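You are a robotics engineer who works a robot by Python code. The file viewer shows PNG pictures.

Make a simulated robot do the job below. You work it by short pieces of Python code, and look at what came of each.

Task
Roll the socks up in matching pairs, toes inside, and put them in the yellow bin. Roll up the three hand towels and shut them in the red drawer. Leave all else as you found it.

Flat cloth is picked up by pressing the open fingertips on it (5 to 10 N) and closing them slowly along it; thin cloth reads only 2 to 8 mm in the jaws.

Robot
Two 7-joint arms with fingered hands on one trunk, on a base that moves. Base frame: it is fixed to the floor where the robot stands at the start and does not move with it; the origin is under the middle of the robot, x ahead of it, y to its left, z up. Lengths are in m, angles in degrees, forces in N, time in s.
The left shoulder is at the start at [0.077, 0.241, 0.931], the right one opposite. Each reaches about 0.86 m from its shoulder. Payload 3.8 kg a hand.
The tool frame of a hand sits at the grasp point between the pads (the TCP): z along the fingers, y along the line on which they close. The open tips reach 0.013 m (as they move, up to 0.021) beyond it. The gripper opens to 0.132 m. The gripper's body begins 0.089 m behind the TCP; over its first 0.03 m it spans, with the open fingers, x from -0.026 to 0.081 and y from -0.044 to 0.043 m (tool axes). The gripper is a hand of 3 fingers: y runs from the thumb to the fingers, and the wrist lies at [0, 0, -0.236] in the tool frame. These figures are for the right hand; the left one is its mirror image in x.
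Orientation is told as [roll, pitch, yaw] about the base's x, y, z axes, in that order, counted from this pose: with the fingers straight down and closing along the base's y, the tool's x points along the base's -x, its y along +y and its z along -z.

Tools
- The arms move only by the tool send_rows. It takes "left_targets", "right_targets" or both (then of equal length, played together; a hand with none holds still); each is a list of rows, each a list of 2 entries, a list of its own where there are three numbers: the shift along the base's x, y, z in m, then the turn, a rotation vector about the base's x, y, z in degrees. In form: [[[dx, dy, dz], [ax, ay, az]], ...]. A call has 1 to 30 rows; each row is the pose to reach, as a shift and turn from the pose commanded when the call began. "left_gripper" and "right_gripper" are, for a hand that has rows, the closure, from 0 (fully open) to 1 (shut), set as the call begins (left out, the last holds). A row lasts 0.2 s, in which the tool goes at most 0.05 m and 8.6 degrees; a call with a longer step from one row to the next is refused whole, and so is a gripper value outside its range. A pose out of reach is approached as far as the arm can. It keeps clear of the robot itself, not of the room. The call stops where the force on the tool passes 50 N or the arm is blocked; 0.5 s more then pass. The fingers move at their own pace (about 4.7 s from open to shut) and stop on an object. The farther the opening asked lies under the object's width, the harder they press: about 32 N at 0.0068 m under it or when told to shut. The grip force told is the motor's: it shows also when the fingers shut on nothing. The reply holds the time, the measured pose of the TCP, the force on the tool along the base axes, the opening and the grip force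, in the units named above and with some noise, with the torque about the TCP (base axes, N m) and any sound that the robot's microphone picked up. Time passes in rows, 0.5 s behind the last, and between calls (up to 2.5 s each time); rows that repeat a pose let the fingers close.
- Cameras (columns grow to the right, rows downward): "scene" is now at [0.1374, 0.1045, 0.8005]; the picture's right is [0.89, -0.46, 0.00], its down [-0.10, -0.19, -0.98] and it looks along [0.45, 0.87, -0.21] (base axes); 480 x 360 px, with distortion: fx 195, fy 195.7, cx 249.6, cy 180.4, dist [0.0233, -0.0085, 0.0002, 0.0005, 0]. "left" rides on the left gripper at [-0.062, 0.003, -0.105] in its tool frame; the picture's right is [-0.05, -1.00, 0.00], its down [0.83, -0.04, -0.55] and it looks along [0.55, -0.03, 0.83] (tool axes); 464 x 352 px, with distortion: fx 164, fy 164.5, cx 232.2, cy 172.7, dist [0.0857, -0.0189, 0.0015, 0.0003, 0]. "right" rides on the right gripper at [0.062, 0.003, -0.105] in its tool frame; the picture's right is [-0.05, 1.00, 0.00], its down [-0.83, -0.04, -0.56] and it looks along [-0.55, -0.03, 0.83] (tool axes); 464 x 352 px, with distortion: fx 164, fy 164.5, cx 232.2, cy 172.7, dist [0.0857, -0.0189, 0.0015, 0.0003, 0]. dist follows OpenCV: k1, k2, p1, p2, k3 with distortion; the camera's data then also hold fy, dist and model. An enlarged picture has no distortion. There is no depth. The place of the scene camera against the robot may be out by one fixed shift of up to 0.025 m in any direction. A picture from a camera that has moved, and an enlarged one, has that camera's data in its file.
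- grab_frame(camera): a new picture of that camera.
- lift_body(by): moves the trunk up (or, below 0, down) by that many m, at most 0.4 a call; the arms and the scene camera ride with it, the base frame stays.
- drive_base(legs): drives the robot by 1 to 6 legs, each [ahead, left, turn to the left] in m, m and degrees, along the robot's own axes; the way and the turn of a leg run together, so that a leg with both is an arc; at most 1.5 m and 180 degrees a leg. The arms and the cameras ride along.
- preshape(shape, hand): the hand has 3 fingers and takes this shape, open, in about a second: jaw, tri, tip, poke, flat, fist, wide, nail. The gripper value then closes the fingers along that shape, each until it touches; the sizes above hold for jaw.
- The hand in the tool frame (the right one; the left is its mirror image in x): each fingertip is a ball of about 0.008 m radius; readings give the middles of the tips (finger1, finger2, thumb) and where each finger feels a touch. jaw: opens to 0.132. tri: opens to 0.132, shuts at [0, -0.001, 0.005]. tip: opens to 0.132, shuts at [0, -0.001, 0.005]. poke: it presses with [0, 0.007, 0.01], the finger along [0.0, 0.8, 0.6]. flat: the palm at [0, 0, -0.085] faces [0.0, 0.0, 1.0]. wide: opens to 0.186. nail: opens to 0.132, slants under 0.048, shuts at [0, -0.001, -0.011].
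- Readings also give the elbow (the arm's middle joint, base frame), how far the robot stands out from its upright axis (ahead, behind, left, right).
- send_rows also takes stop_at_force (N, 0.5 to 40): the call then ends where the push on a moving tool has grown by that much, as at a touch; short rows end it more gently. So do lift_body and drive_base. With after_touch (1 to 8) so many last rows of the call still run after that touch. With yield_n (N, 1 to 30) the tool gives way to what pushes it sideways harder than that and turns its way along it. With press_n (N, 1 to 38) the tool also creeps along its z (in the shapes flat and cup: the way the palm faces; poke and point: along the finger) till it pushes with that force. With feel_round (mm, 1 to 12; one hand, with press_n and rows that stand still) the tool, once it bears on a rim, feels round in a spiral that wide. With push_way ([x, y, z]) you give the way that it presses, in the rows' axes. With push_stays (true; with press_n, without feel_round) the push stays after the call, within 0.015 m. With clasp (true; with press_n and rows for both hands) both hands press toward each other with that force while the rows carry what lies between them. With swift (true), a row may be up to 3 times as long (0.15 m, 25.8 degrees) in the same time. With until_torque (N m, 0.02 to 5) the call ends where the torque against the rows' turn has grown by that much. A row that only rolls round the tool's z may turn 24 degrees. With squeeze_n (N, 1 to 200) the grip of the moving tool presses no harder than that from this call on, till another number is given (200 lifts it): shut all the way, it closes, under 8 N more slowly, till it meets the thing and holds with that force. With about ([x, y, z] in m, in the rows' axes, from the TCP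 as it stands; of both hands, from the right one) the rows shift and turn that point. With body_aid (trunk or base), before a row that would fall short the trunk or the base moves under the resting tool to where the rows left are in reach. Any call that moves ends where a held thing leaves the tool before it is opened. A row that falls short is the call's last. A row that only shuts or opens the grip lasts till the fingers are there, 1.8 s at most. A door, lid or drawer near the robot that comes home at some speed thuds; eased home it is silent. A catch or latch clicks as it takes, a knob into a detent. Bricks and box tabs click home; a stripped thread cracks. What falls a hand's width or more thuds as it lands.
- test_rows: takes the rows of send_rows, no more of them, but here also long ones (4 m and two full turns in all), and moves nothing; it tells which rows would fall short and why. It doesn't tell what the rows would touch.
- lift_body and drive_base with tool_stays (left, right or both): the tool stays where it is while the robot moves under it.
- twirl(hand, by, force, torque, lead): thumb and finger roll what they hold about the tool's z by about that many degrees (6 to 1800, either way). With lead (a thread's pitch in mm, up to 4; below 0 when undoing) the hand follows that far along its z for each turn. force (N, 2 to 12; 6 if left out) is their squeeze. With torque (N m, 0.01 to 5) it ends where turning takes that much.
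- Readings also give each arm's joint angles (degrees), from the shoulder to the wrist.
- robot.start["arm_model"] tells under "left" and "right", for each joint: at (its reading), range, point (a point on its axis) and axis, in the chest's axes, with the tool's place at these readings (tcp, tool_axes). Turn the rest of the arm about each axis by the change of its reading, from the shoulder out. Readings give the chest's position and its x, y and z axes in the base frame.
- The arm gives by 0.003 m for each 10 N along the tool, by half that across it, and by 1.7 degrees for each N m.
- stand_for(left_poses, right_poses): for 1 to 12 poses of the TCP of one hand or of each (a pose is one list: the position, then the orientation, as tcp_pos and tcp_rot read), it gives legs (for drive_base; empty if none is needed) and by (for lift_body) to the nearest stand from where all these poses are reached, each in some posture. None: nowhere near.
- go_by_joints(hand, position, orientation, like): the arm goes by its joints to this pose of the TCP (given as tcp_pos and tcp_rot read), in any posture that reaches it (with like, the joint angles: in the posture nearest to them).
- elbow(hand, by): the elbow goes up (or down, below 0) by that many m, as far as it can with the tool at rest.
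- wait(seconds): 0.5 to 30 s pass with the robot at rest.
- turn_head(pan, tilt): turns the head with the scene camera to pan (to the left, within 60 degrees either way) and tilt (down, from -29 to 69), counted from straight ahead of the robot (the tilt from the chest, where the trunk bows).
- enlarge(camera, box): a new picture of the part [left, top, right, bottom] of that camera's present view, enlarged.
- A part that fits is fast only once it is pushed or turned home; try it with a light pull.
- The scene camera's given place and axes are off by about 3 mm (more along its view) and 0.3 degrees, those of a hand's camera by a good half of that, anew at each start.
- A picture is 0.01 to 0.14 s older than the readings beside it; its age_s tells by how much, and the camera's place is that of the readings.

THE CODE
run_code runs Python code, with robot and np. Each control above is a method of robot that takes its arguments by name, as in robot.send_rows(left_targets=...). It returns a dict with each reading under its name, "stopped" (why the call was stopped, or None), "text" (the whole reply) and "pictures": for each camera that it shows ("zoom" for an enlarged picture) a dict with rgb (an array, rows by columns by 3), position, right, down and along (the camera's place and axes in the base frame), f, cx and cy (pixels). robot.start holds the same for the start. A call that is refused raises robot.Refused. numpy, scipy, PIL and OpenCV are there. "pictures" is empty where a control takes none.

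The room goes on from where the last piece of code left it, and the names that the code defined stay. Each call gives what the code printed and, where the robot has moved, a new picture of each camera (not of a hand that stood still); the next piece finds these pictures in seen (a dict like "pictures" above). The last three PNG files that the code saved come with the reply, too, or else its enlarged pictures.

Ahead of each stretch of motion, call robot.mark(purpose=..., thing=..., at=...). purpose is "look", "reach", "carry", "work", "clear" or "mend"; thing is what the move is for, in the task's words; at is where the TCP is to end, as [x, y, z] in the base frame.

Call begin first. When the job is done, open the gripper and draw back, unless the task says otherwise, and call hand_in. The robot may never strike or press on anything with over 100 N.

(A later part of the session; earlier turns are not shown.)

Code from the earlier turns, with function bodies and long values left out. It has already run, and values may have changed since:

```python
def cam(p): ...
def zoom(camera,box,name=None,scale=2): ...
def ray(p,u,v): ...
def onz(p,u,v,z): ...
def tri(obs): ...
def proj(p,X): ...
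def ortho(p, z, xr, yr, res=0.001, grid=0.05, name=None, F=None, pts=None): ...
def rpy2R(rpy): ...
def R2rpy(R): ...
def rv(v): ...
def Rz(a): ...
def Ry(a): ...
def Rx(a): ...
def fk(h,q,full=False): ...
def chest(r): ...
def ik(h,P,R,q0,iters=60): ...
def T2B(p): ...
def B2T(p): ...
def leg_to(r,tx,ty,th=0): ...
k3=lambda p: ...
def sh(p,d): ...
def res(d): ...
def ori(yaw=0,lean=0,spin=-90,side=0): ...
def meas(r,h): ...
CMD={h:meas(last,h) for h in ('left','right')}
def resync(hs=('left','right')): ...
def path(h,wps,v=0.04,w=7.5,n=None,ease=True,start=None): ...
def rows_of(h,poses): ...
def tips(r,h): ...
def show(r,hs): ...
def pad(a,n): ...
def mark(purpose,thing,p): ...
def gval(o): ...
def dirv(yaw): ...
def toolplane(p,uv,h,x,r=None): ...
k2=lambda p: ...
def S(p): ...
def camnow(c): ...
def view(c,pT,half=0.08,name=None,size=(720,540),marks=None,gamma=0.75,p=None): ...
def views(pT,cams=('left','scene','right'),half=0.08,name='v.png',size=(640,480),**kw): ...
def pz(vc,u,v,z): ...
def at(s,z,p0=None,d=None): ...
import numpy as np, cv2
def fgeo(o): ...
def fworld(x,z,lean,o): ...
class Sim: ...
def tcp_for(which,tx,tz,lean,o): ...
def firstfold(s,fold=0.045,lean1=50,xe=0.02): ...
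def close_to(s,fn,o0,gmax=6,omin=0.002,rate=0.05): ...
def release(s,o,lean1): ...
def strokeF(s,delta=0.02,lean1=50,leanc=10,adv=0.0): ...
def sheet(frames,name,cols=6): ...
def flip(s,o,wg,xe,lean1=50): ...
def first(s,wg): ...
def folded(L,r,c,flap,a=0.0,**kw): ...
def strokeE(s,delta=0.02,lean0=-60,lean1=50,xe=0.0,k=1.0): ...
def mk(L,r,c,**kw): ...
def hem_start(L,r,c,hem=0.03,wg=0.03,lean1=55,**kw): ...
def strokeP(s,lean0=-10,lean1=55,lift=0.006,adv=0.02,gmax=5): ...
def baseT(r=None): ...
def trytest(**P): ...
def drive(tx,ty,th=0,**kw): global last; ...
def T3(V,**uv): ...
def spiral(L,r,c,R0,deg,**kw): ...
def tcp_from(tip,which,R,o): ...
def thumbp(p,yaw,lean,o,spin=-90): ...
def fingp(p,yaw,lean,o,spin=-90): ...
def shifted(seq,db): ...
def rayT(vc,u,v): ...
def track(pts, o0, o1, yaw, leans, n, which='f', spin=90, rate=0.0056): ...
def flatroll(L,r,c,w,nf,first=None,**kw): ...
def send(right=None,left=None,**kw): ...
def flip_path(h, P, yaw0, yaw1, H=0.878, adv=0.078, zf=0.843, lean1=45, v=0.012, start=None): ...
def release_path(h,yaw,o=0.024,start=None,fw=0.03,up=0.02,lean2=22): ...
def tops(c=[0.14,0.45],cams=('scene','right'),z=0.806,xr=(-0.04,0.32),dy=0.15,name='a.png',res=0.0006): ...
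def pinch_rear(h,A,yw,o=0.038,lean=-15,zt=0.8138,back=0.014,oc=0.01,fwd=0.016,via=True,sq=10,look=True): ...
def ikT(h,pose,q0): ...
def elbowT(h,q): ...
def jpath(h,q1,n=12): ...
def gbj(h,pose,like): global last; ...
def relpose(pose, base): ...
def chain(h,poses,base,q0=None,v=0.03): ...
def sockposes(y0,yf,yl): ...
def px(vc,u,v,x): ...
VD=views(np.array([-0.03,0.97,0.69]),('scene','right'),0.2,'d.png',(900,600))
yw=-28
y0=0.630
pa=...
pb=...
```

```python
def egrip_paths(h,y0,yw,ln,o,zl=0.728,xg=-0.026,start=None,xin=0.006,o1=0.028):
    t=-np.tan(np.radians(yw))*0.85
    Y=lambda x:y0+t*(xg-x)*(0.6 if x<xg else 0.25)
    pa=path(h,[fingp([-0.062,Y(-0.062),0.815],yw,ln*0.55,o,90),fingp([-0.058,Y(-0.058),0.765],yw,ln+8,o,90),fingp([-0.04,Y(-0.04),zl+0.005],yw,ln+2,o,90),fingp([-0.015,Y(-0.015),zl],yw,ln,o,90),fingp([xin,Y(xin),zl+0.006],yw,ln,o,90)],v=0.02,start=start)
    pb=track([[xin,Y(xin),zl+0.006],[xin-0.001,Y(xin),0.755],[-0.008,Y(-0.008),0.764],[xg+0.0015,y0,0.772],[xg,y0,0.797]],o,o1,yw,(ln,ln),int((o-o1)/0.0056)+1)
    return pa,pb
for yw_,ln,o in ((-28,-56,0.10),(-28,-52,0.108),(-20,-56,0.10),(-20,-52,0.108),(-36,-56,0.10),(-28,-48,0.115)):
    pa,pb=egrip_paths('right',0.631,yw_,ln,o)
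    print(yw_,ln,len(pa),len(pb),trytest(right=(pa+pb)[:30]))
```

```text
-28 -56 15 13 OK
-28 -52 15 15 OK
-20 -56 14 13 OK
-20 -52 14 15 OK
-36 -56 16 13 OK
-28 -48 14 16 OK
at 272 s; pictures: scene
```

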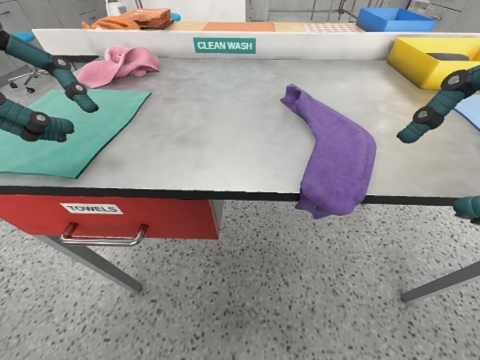

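```python
yw=-28;ln=-56;o=0.106
pa,pb=egrip_paths('right',0.631,yw,ln,o)
print(trytest(right=(pa+pb)[:30]))
mark('reach','purple socks',[-0.02,0.63,0.815])
r=send(right=pa,rg=gval(o));print(tips(r,'right').round(4))
V=views([-0.01,0.63,0.78],cams=('scene','left','right'),half=0.075,name='a.png',size=(640,560))
```

```text
OK
right T [0.0327 0.6132 0.7866] z-axis [ 0.73 -0.39 -0.56] F [-0.2  0.5  0. ] open 0.1056 grip 0.0 q [96.8, 15.2, -131.4, 112.5, 50.7, -95.4, -3.7] tipz [0.7324 0.734  0.8357]
    time: 275.8 | right joints allow a turn about the tool's z of: [200.0, -180.0]
[[0.0016 0.6161 0.7324]
 [0.0127 0.6372 0.734 ]
 [0.0661 0.5955 0.8357]]
at 276 s; pictures: scene, right, a.png
```

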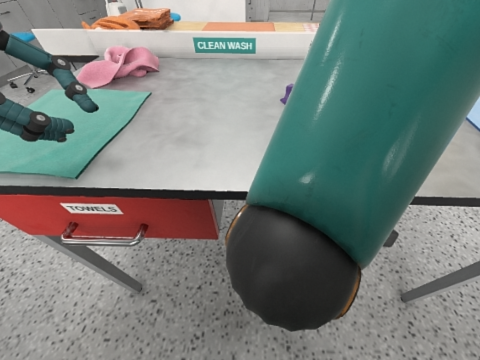

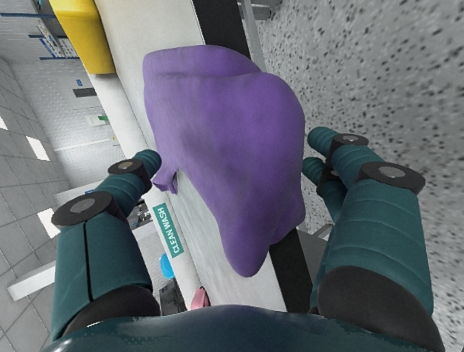

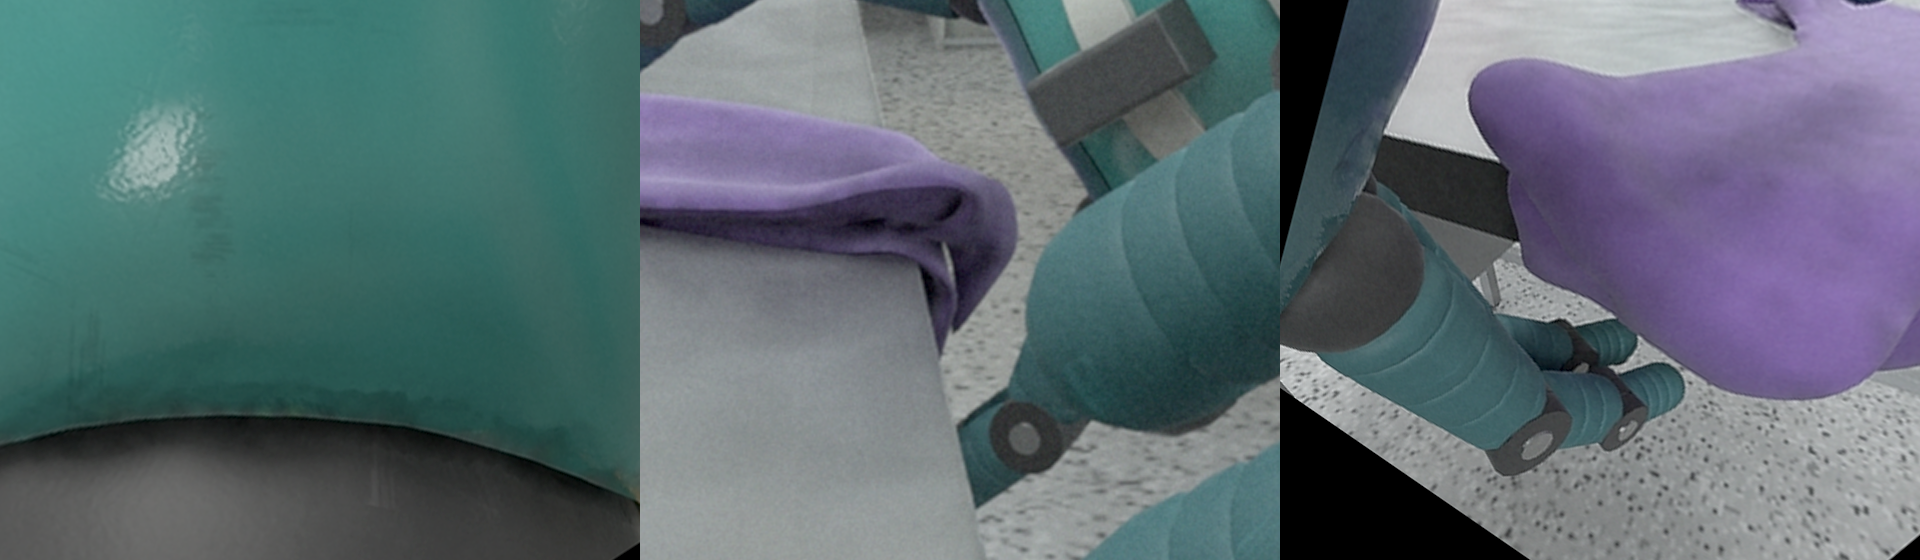

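```python
V=views([-0.005,0.63,0.755],cams=('left','right'),half=0.05,name='a.png',size=(900,700))
```

```text
at 276 s; pictures: a.png
```

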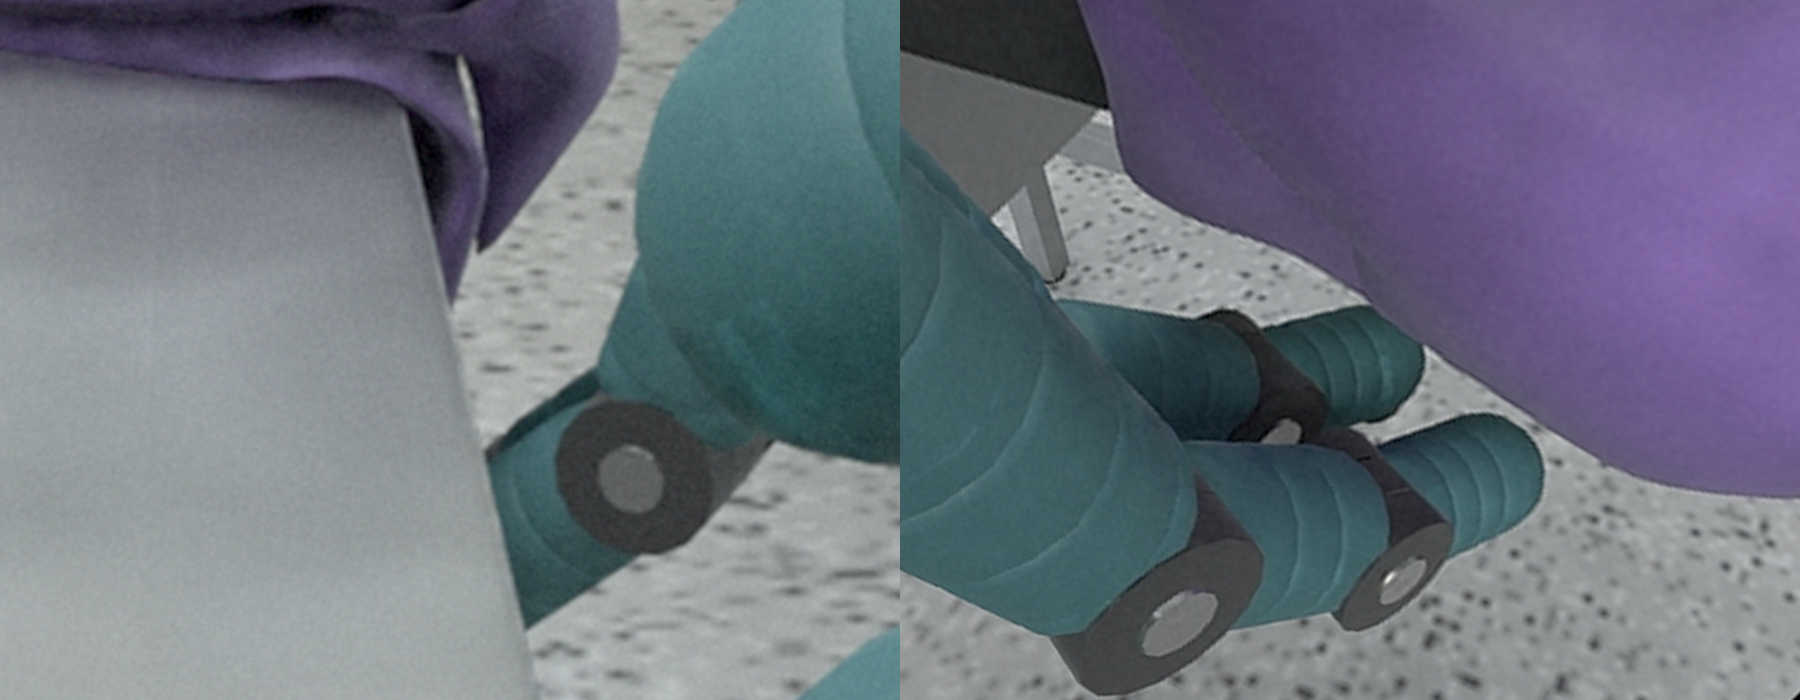

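```python
pa=track([[0.007,0.627,0.733],[0.003,0.628,0.715],[0.008,0.626,0.712]],0.106,0.127,yw,(ln,ln),5)
print(trytest(right=pa))
mark('mend','purple socks',pa[-1][0])
r=send(right=pa,rg=gval(0.127));print(tips(r,'right').round(4))
V=views([-0.005,0.63,0.755],cams=('left','right'),half=0.06,name='a.png',size=(900,700))
```

```text
OK
right T [0.0396 0.6092 0.774 ] z-axis [ 0.73 -0.39 -0.56] F [-0.4  0.2  0.3] open 0.127 grip 0.2 q [95.9, 14.6, -133.2, 110.2, 49.8, -93.4, -3.8] tipz [0.7111 0.7127 0.8323]
    time: 277.2 | right joints allow a turn about the tool's z of: [210.0, -180.0]
[[0.0019 0.6152 0.7111]
 [0.0138 0.6366 0.7127]
 [0.0789 0.5893 0.8323]]
at 277 s; pictures: scene, right, a.png
```

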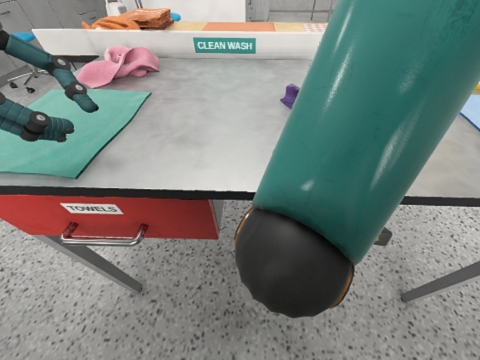

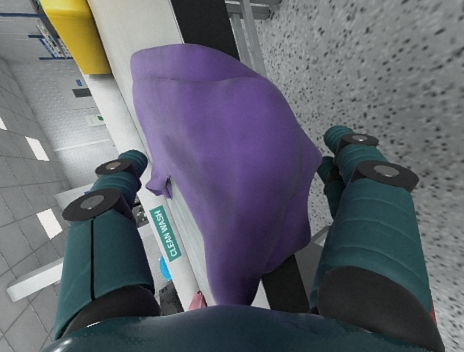

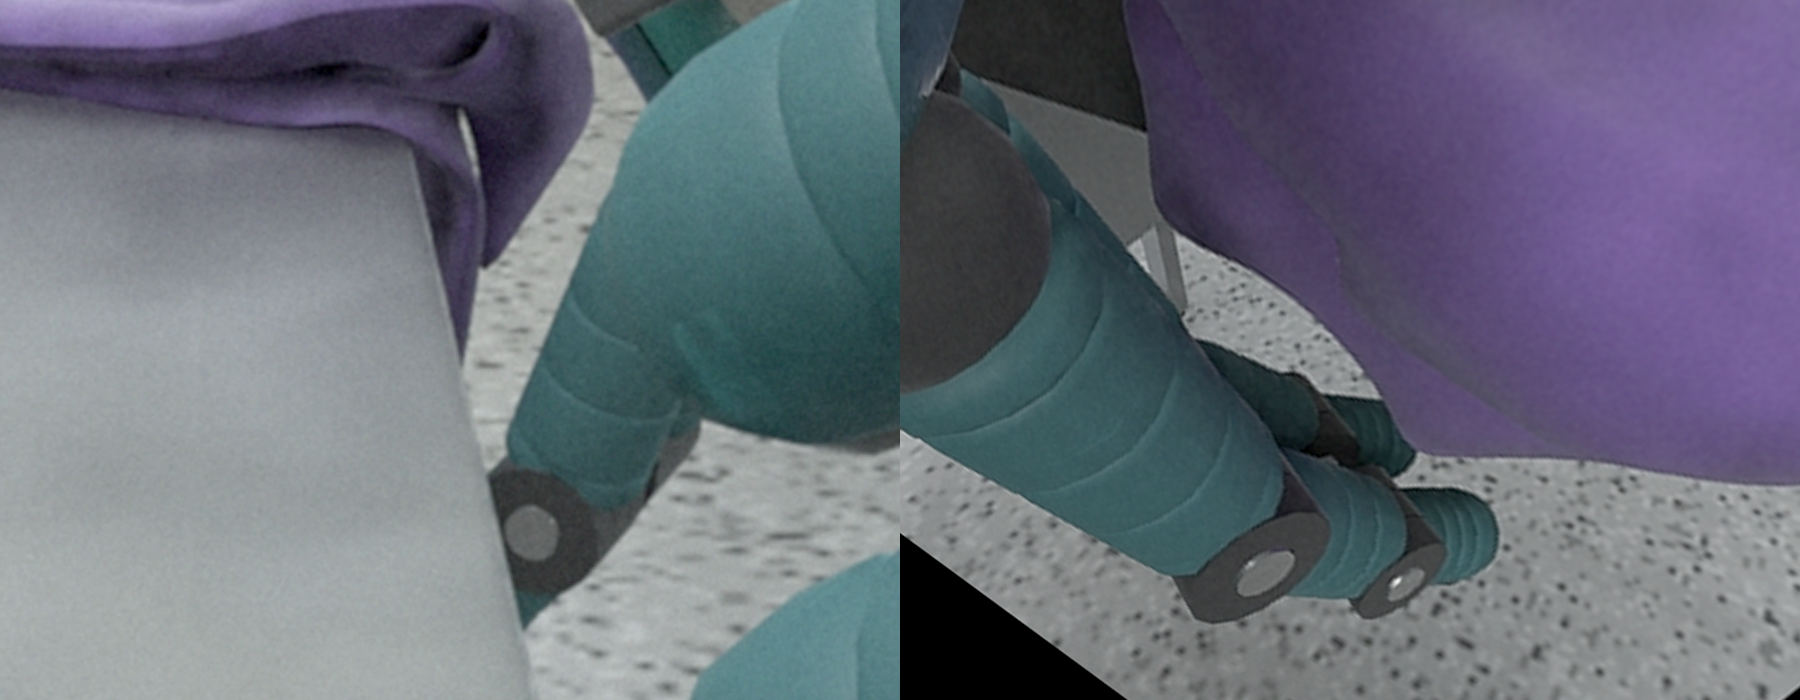

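```python
pb=track([[0.008,0.626,0.712],[0.011,0.625,0.731],[-0.006,0.627,0.742],[-0.021,0.630,0.760],[-0.029,0.631,0.78],[-0.029,0.631,0.797]],0.127,0.03,yw,(ln,ln),18)
print(trytest(right=pb))
mark('reach','purple socks',pb[-1][0])
r=send(right=pb,rg=gval(0.03));print(tips(r,'right').round(4))
V=views([-0.02,0.63,0.80],cams=('left','right'),half=0.06,name='a.png',size=(900,700))
```

```text
OK
right T [-0.0208  0.6268  0.8186] z-axis [ 0.73 -0.39 -0.56] F [0.  0.4 0.2] open 0.0292 grip 0.0 q [98.4, 11.6, -126.1, 120.5, 57.1, -103.7, 2.2] tipz [0.7978 0.7965 0.8362]
    time: 281.2 | right joints allow a turn about the tool's z of: [180.0, -180.0]
[[-0.0343  0.62    0.7978]
 [-0.0221  0.6411  0.7965]
 [-0.0061  0.6189  0.8362]]
at 281 s; pictures: scene, right, a.png
```

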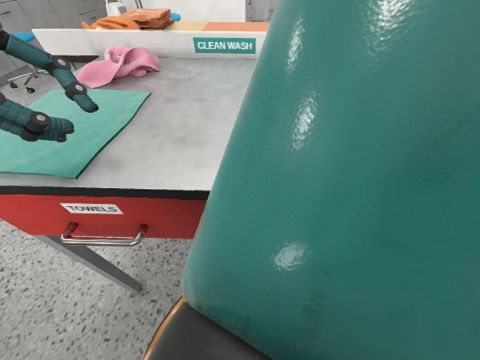

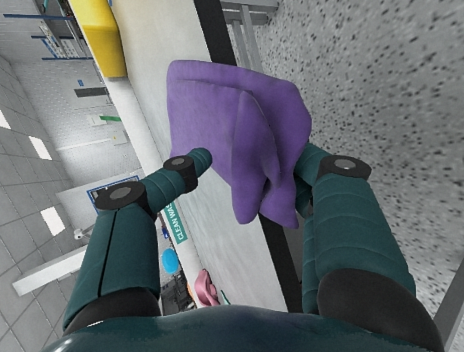

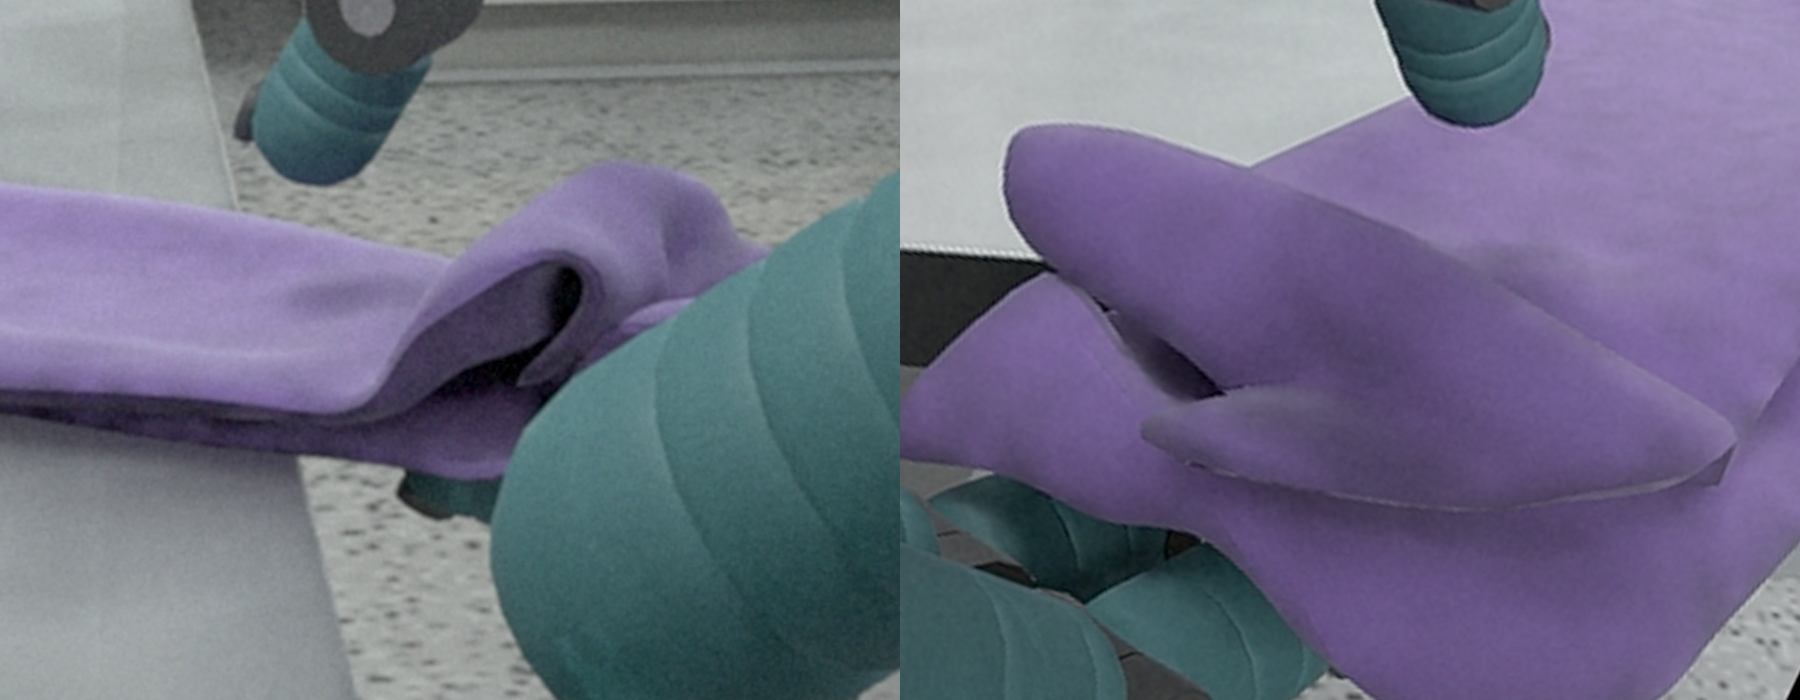

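```python
pb=track([[-0.029,0.631,0.797],[-0.0285,0.631,0.800]],0.03,0.0,yw,(ln,ln),6)
r=send(right=pb,rg=1.0,squeeze_n=12)
V=views([-0.02,0.63,0.81],cams=('left','right'),half=0.06,name='a.png',size=(800,600))
g0=np.array([-0.025,0.629,0]);d=dirv(-28)
pa=path('right',[(at(0.005,0.84,g0,d),ori(yw,-36,90)),(at(0.028,0.88,g0,d),ori(yw,-3,90)),(at(0.05,0.885,g0,d),ori(yw,15,90)),(at(0.08,0.872,g0,d),ori(yw,35,90)),(at(0.102,0.851,g0,d),ori(yw,45,90)),(at(0.110,0.841,g0,d),ori(yw,47,90))],v=0.013)
t=trytest(right=pa);print(t,len(pa))
if t=='OK' and r['right_opening']>0.001:
    mark('work','purple socks',pa[-1][0])
    r=send(right=pa)
    V=views([0.055,0.585,0.82],half=0.08,name='b.png')
```

```text
right T [-0.0278  0.631   0.8091] z-axis [ 0.73 -0.39 -0.56] F [-0.3  0.5  0.4] open 0.0 grip 11.5 q [96.8, 9.9, -126.2, 118.9, 57.1, -104.2, 2.8] tipz [0.8008 0.8001 0.8135]
    time: 282.9 | right joints allow a turn about the tool's z of: [170.0, -180.0]
OK 17
at 284 s; pictures: scene, right, a.png
```

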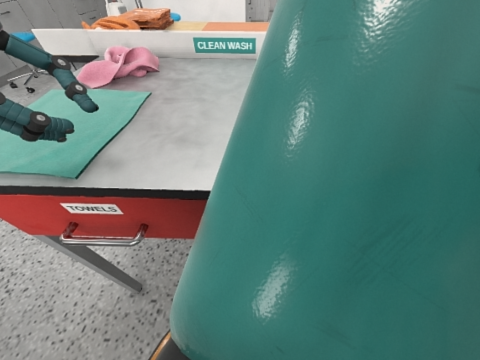

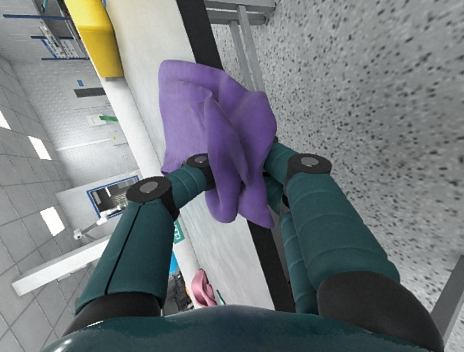

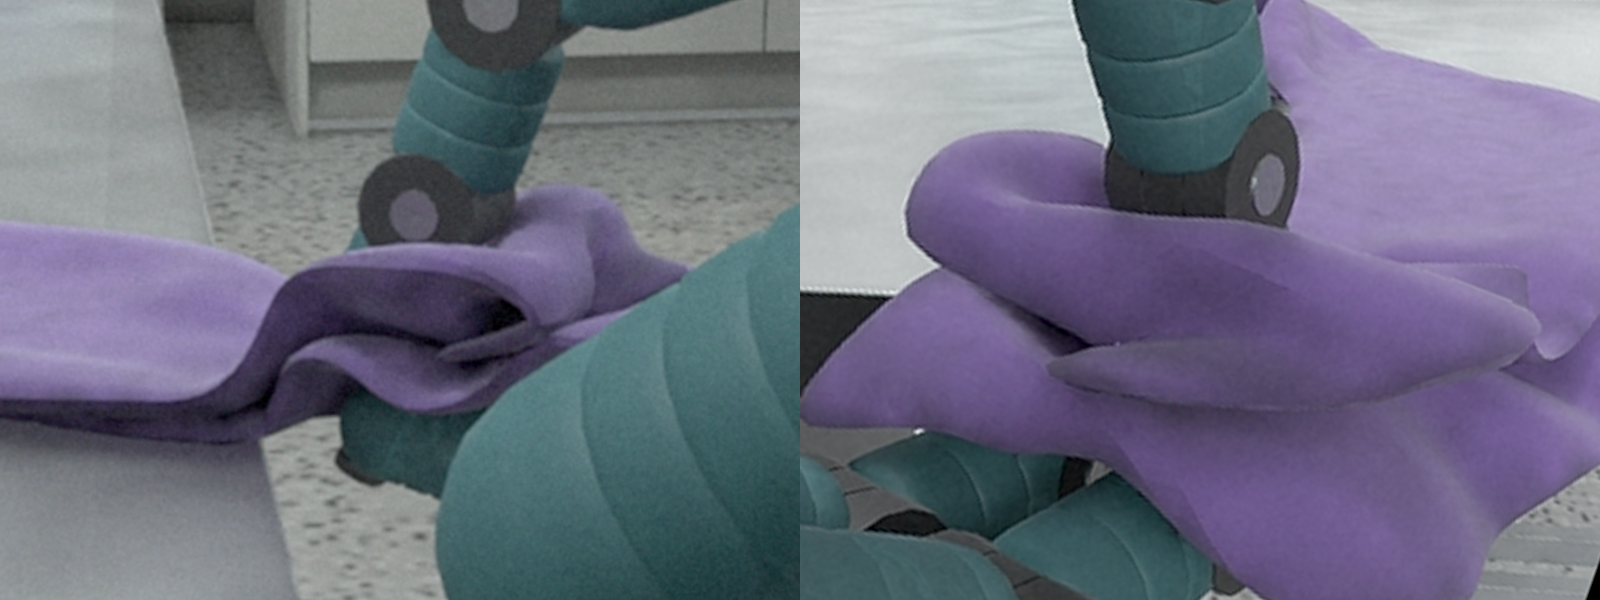

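```python
mark('work','purple socks',pa[-1][0])
r=send(right=pa)
V=views([0.055,0.585,0.82],half=0.08,name='b.png')
```

```text
right T [0.0724 0.5779 0.8409] z-axis [-0.64  0.35 -0.68] F [ 0.1  0.8 -0.2] open 0.0 grip 12.1 q [80.0, 51.5, -98.1, 59.3, 143.5, -87.3, -130.8] tipz [0.8405 0.8398 0.8316]
    time: 287.7 | right joints allow a turn about the tool's z of: [310.0, -50.0]
at 288 s; pictures: scene, right, b.png
```

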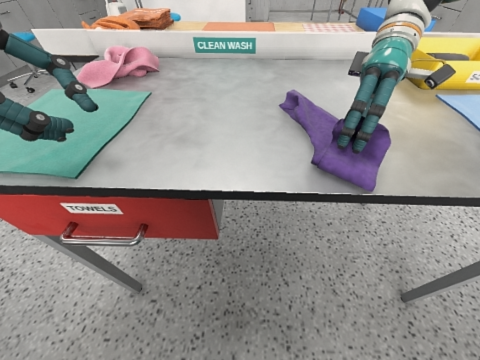

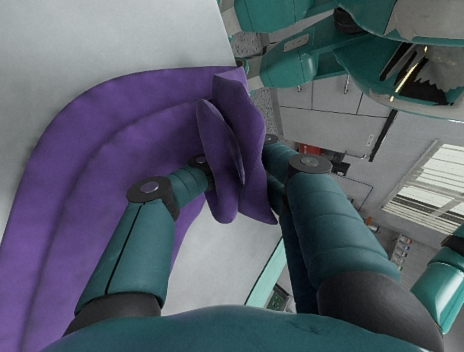

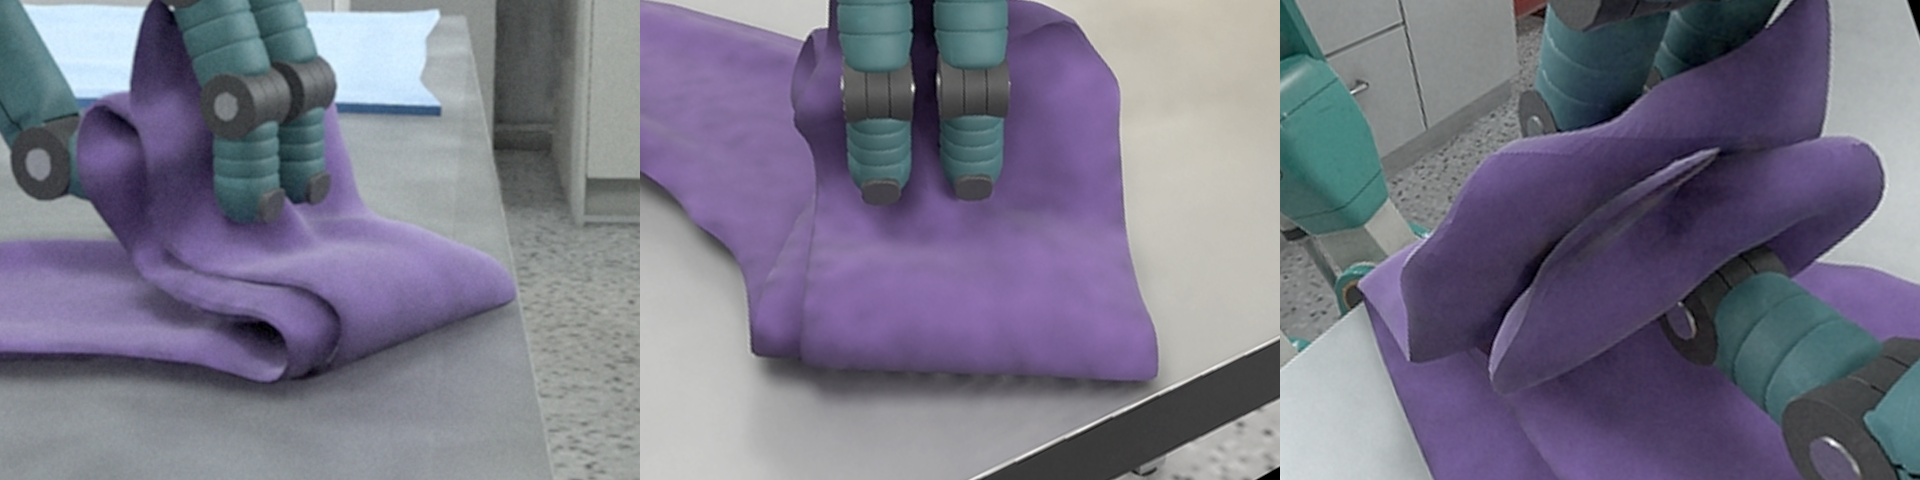

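```python
aL=pz(V['scene'],752-640,345,0.813);aR=pz(V['scene'],1157-640,362,0.813);print(aL,aR)
print(T3(V,left=(513,293),scene=(1157,364)))
print(tips(r,'right').round(4))
V2=views([0.075,0.58,0.85],half=0.08,name='b.png')
```

```text
[0.0538 0.6433 0.813 ] [-0.0014  0.5666  0.813 ]
(array([0.0062, 0.5588, 0.8006]), [0.0018, 0.0018])
[[0.0596 0.5708 0.8405]
 [0.0708 0.5925 0.8398]
 [0.0734 0.5775 0.8316]]
at 288 s; pictures: b.png
```

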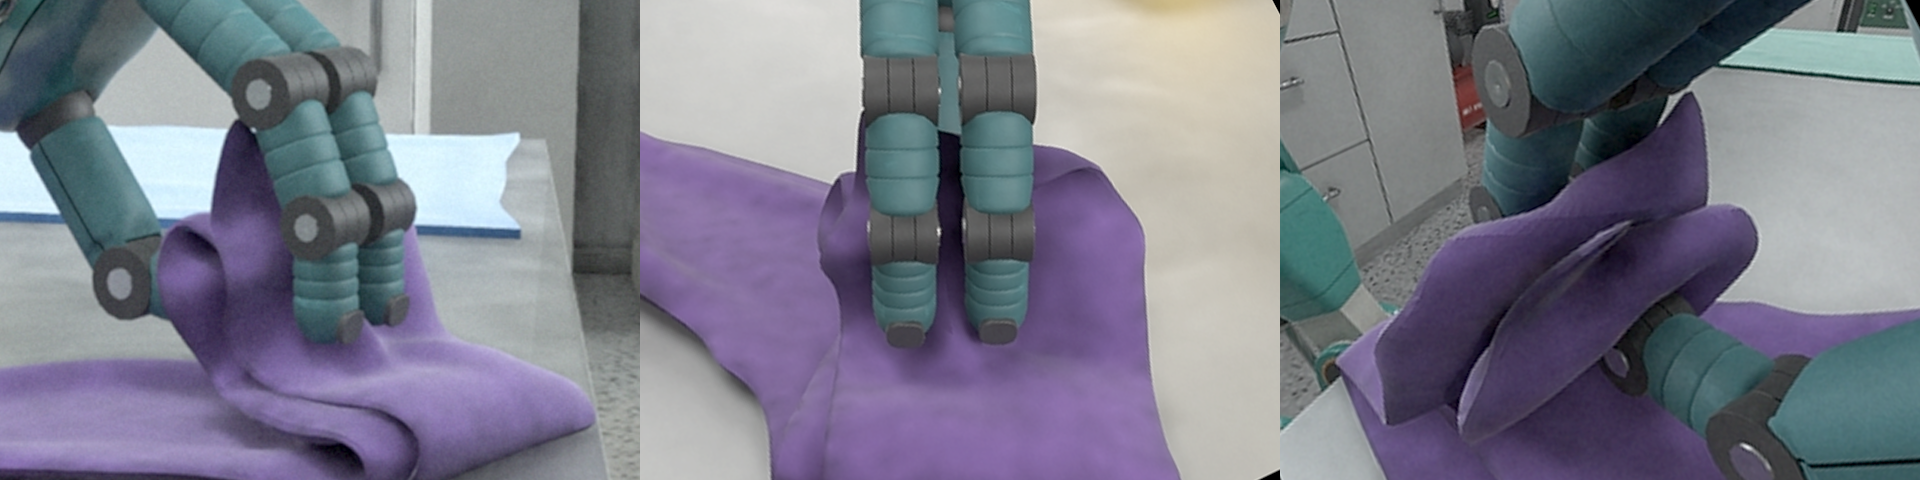

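```python
p=CMD['right'][0].copy()
pa=path('right',[(np.array(at(-0.015,0.839,p,d)),ori(yw,49,90))],v=0.008)
rp=release_path('right',yw,start=pa[-1],fw=0.034,up=0.012,lean2=34)
print(trytest(right=pa+rp))
r=send(right=pa,quiet=True)
r=send(right=release_path('right',yw,fw=0.034,up=0.012,lean2=34),rg=gval(0.026))
V=views([0.055,0.585,0.825],half=0.08,name='b.png')
```

```text
OK
right T [0.0897 0.5684 0.851 ] z-axis [-0.49  0.27 -0.83] F [-0.2  0.7 -0.1] open 0.0283 grip 0.1 q [85.1, 57.6, -99.1, 71.6, 134.2, -77.2, -123.0] tipz [0.8579 0.859  0.8353]
    time: 290.2 | right joints allow a turn about the tool's z of: [310.0, -50.0]
at 290 s; pictures: scene, right, b.png
```

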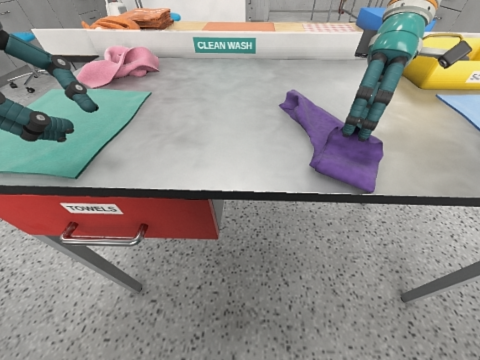

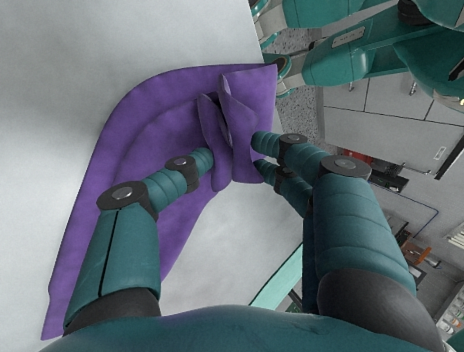

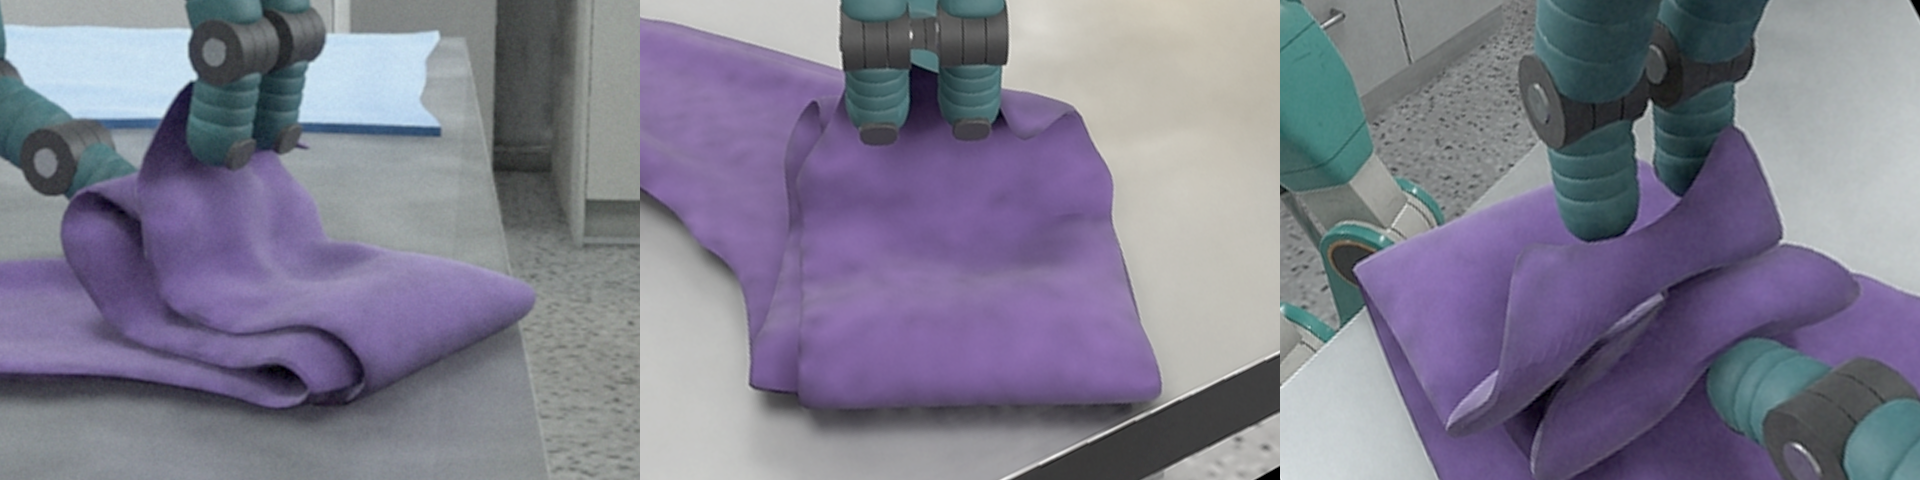

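```python
p=CMD['right'][0].copy()
pa=path('right',[(np.array(at(0.02,0.850,p,d)),ori(yw,24,90)),(np.array(at(0.03,0.853,p,d)),ori(yw,16,90)),(np.array(at(0.022,0.872,p,d)),ori(yw,6,90))],v=0.011)
r=send(right=pa,rg=gval(0.034))
V=views([0.06,0.585,0.82],half=0.08,name='b.png')
tops([0.12,0.58],('scene',),z=0.812,xr=(-0.04,0.36),dy=0.14,name='a.png',res=0.0006)
```

```text
right T [0.1084 0.5579 0.8713] z-axis [-0.09  0.06 -0.99] F [-0.3  0.5 -0.2] open 0.0352 grip 0.1 q [99.2, 64.8, -109.2, 97.1, 108.2, -59.1, -96.8] tipz [0.869  0.8699 0.8645]
    time: 292.1 | right joints allow a turn about the tool's z of: [280.0, -70.0]
at 292 s; pictures: scene, right, b.png, a.png
```

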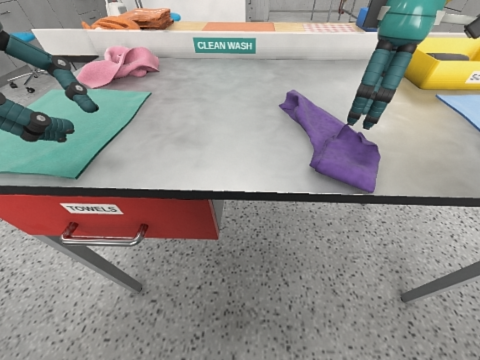

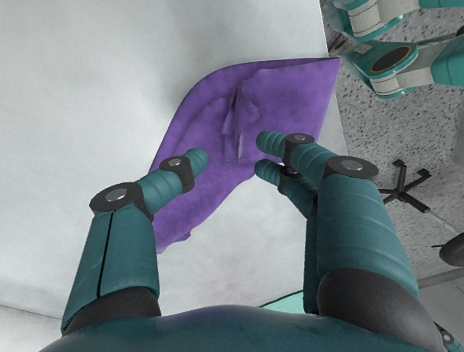

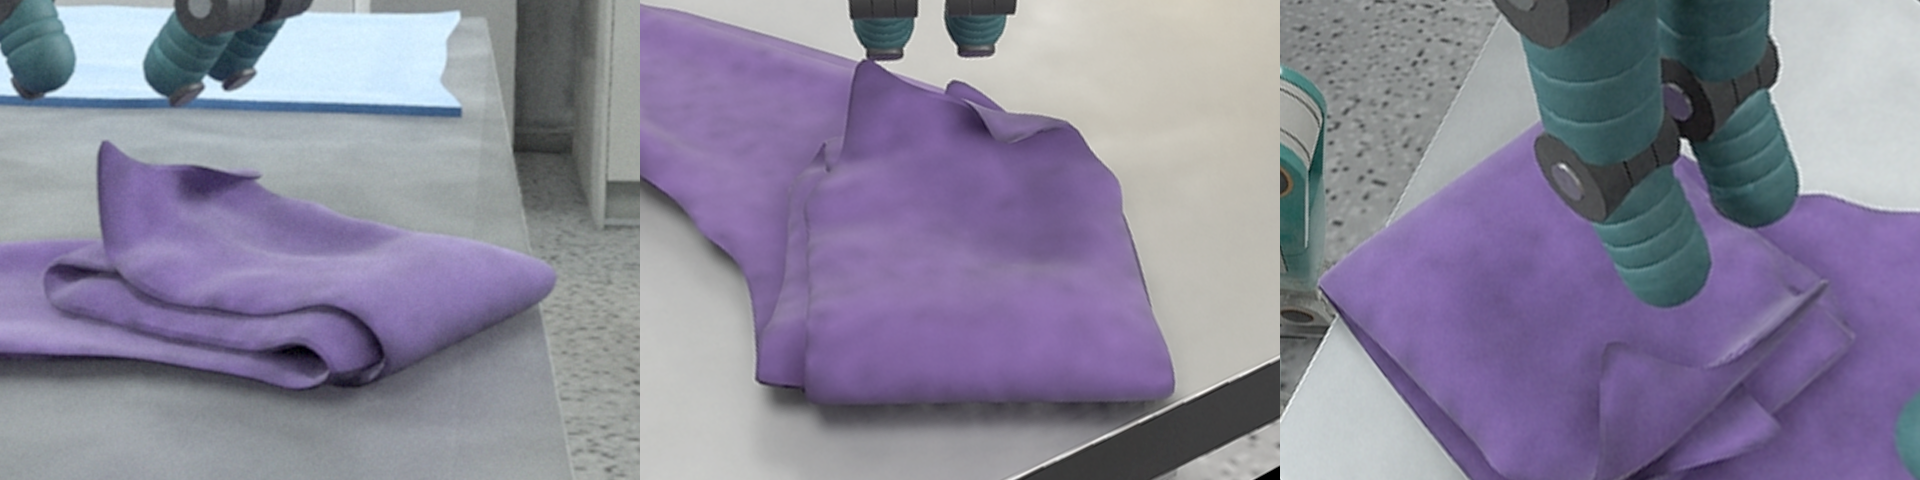

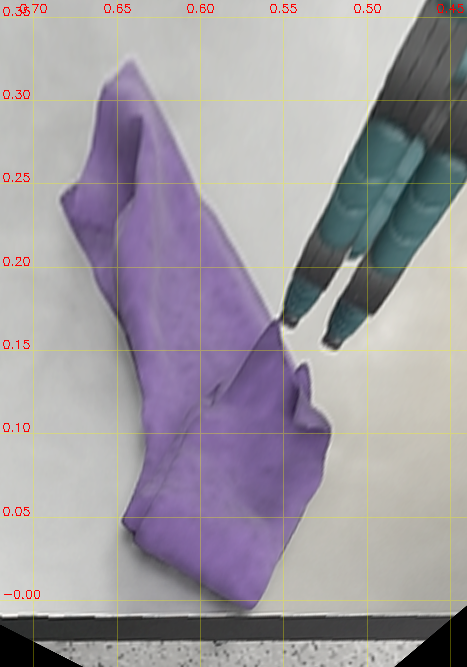

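```python
mark('work','purple socks',[0.035,0.597,0.822])
r=pinch_rear('right',[0.022,0.603],-31)
V=views([0.05,0.59,0.82],half=0.07,name='a.png')
pa=flip_path('right',[0.026,0.572],-31,10,H=0.878,adv=0.076,zf=0.845,lean1=40)
t=trytest(right=pa);print(t)
```

```text
right T [0.0334 0.5959 0.8224] z-axis [ 0.22 -0.13 -0.97] F [-0.8  0.8  1.4] open 0.0 grip 10.0 q [102.3, 52.0, -118.6, 120.8, 67.1, -59.6, -40.2] tipz [0.8153 0.8142 0.8204]
    time: 298.6 | right joints allow a turn about the tool's z of: [250.0, -140.0]
OK
at 299 s; pictures: scene, right, a.png
```

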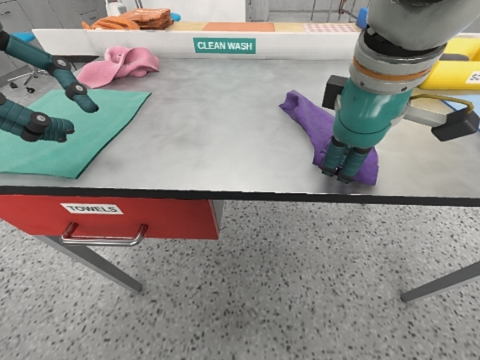

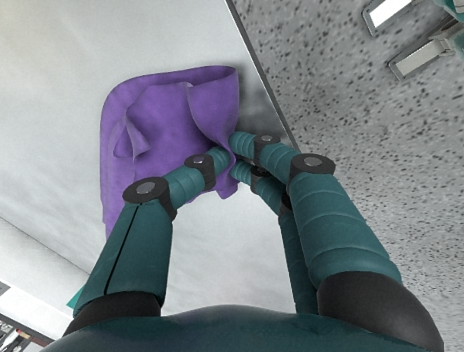

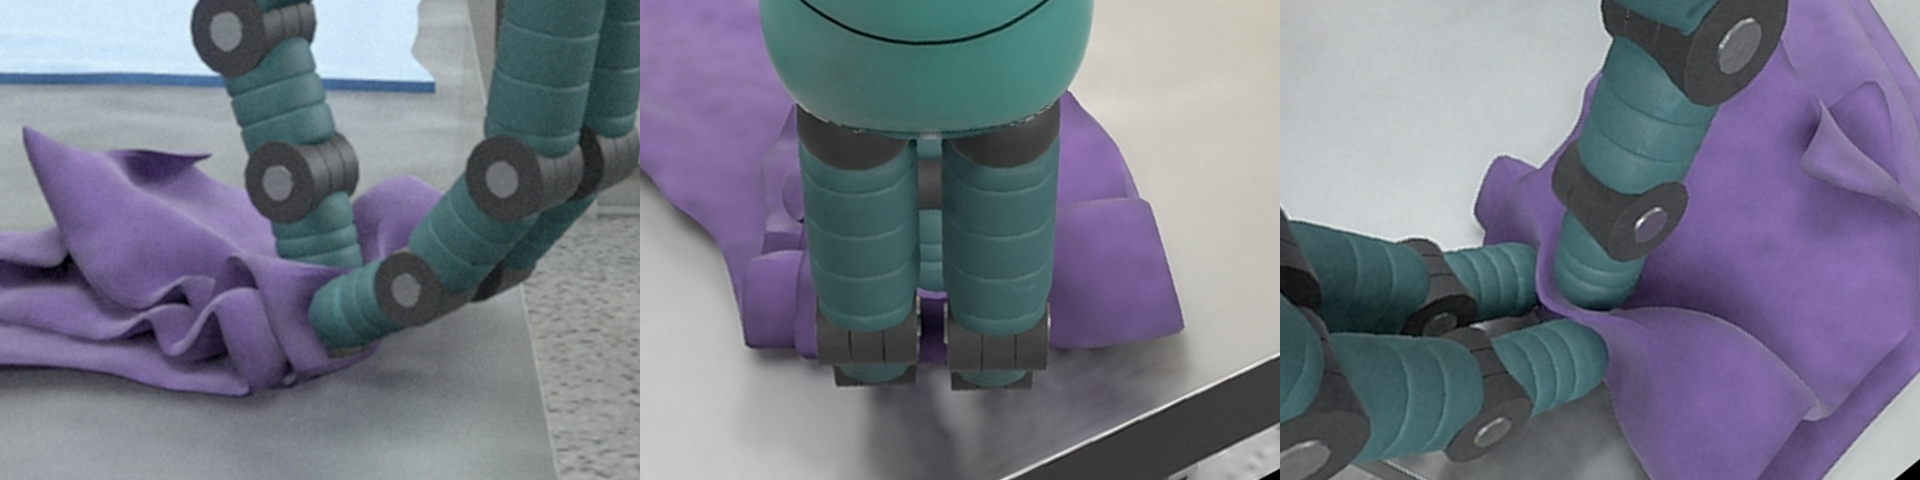

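```python
mark('work','purple socks',pa[-1][0])
print(len(pa))
k=[i for i,(p,R) in enumerate(pa) if p[2]>0.876][1]+1
r=send(right=pa[:k])
V=views([0.05,0.58,0.84],half=0.08,name='a.png')
```

```text
16
right T [0.0282 0.5726 0.8798] z-axis [-0.12  0.   -0.99] F [-0.5  0.5 -0.1] open 0.0 grip 10.2 q [105.4, 65.8, -114.2, 114.1, 102.7, -57.3, -103.0] tipz [0.8757 0.8737 0.874 ]
    time: 300.7 | right joints allow a turn about the tool's z of: [290.0, -70.0]
at 301 s; pictures: scene, right, a.png
```

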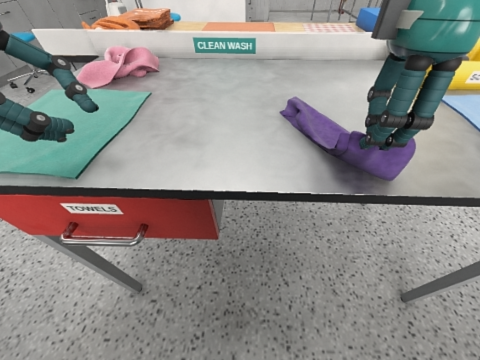

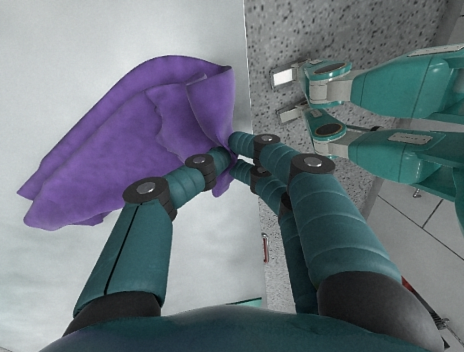

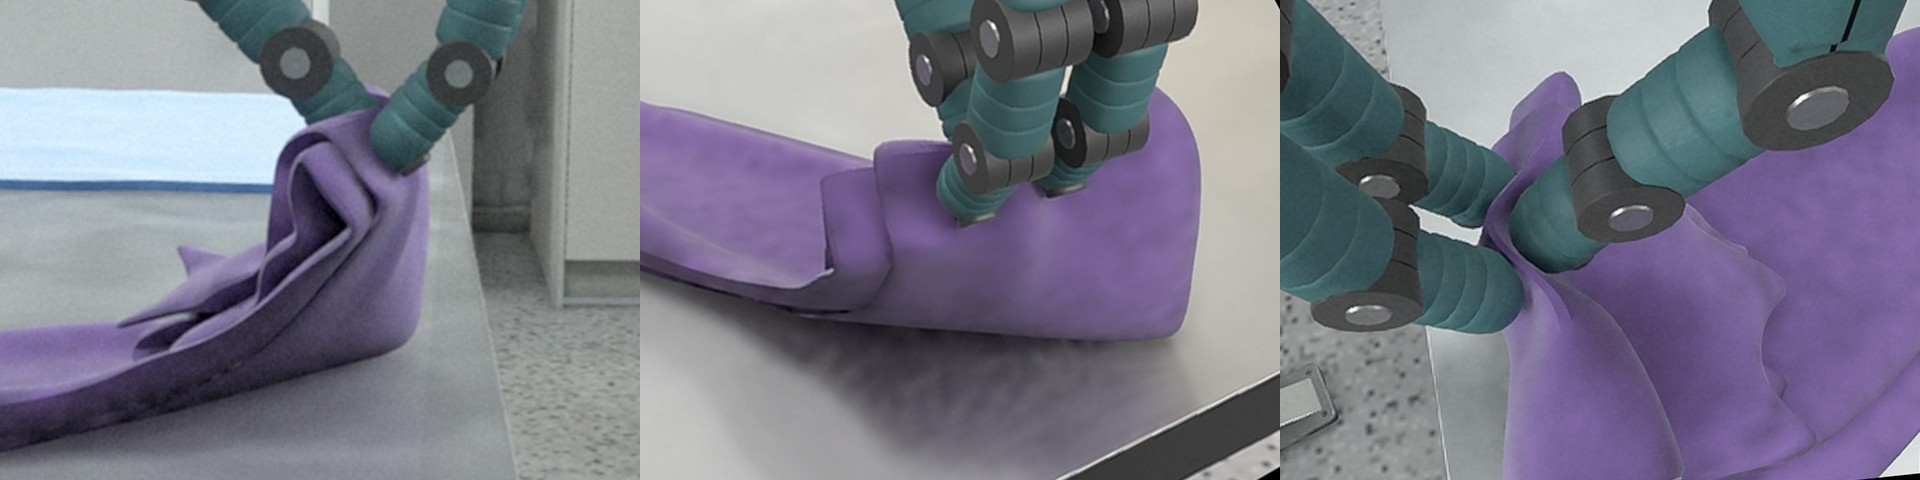

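```python
tops([0.12,0.58],('scene','right'),z=0.806,xr=(-0.04,0.32),dy=0.14,name='a.png',res=0.0005)
```

```text
at 301 s; pictures: a.png
```

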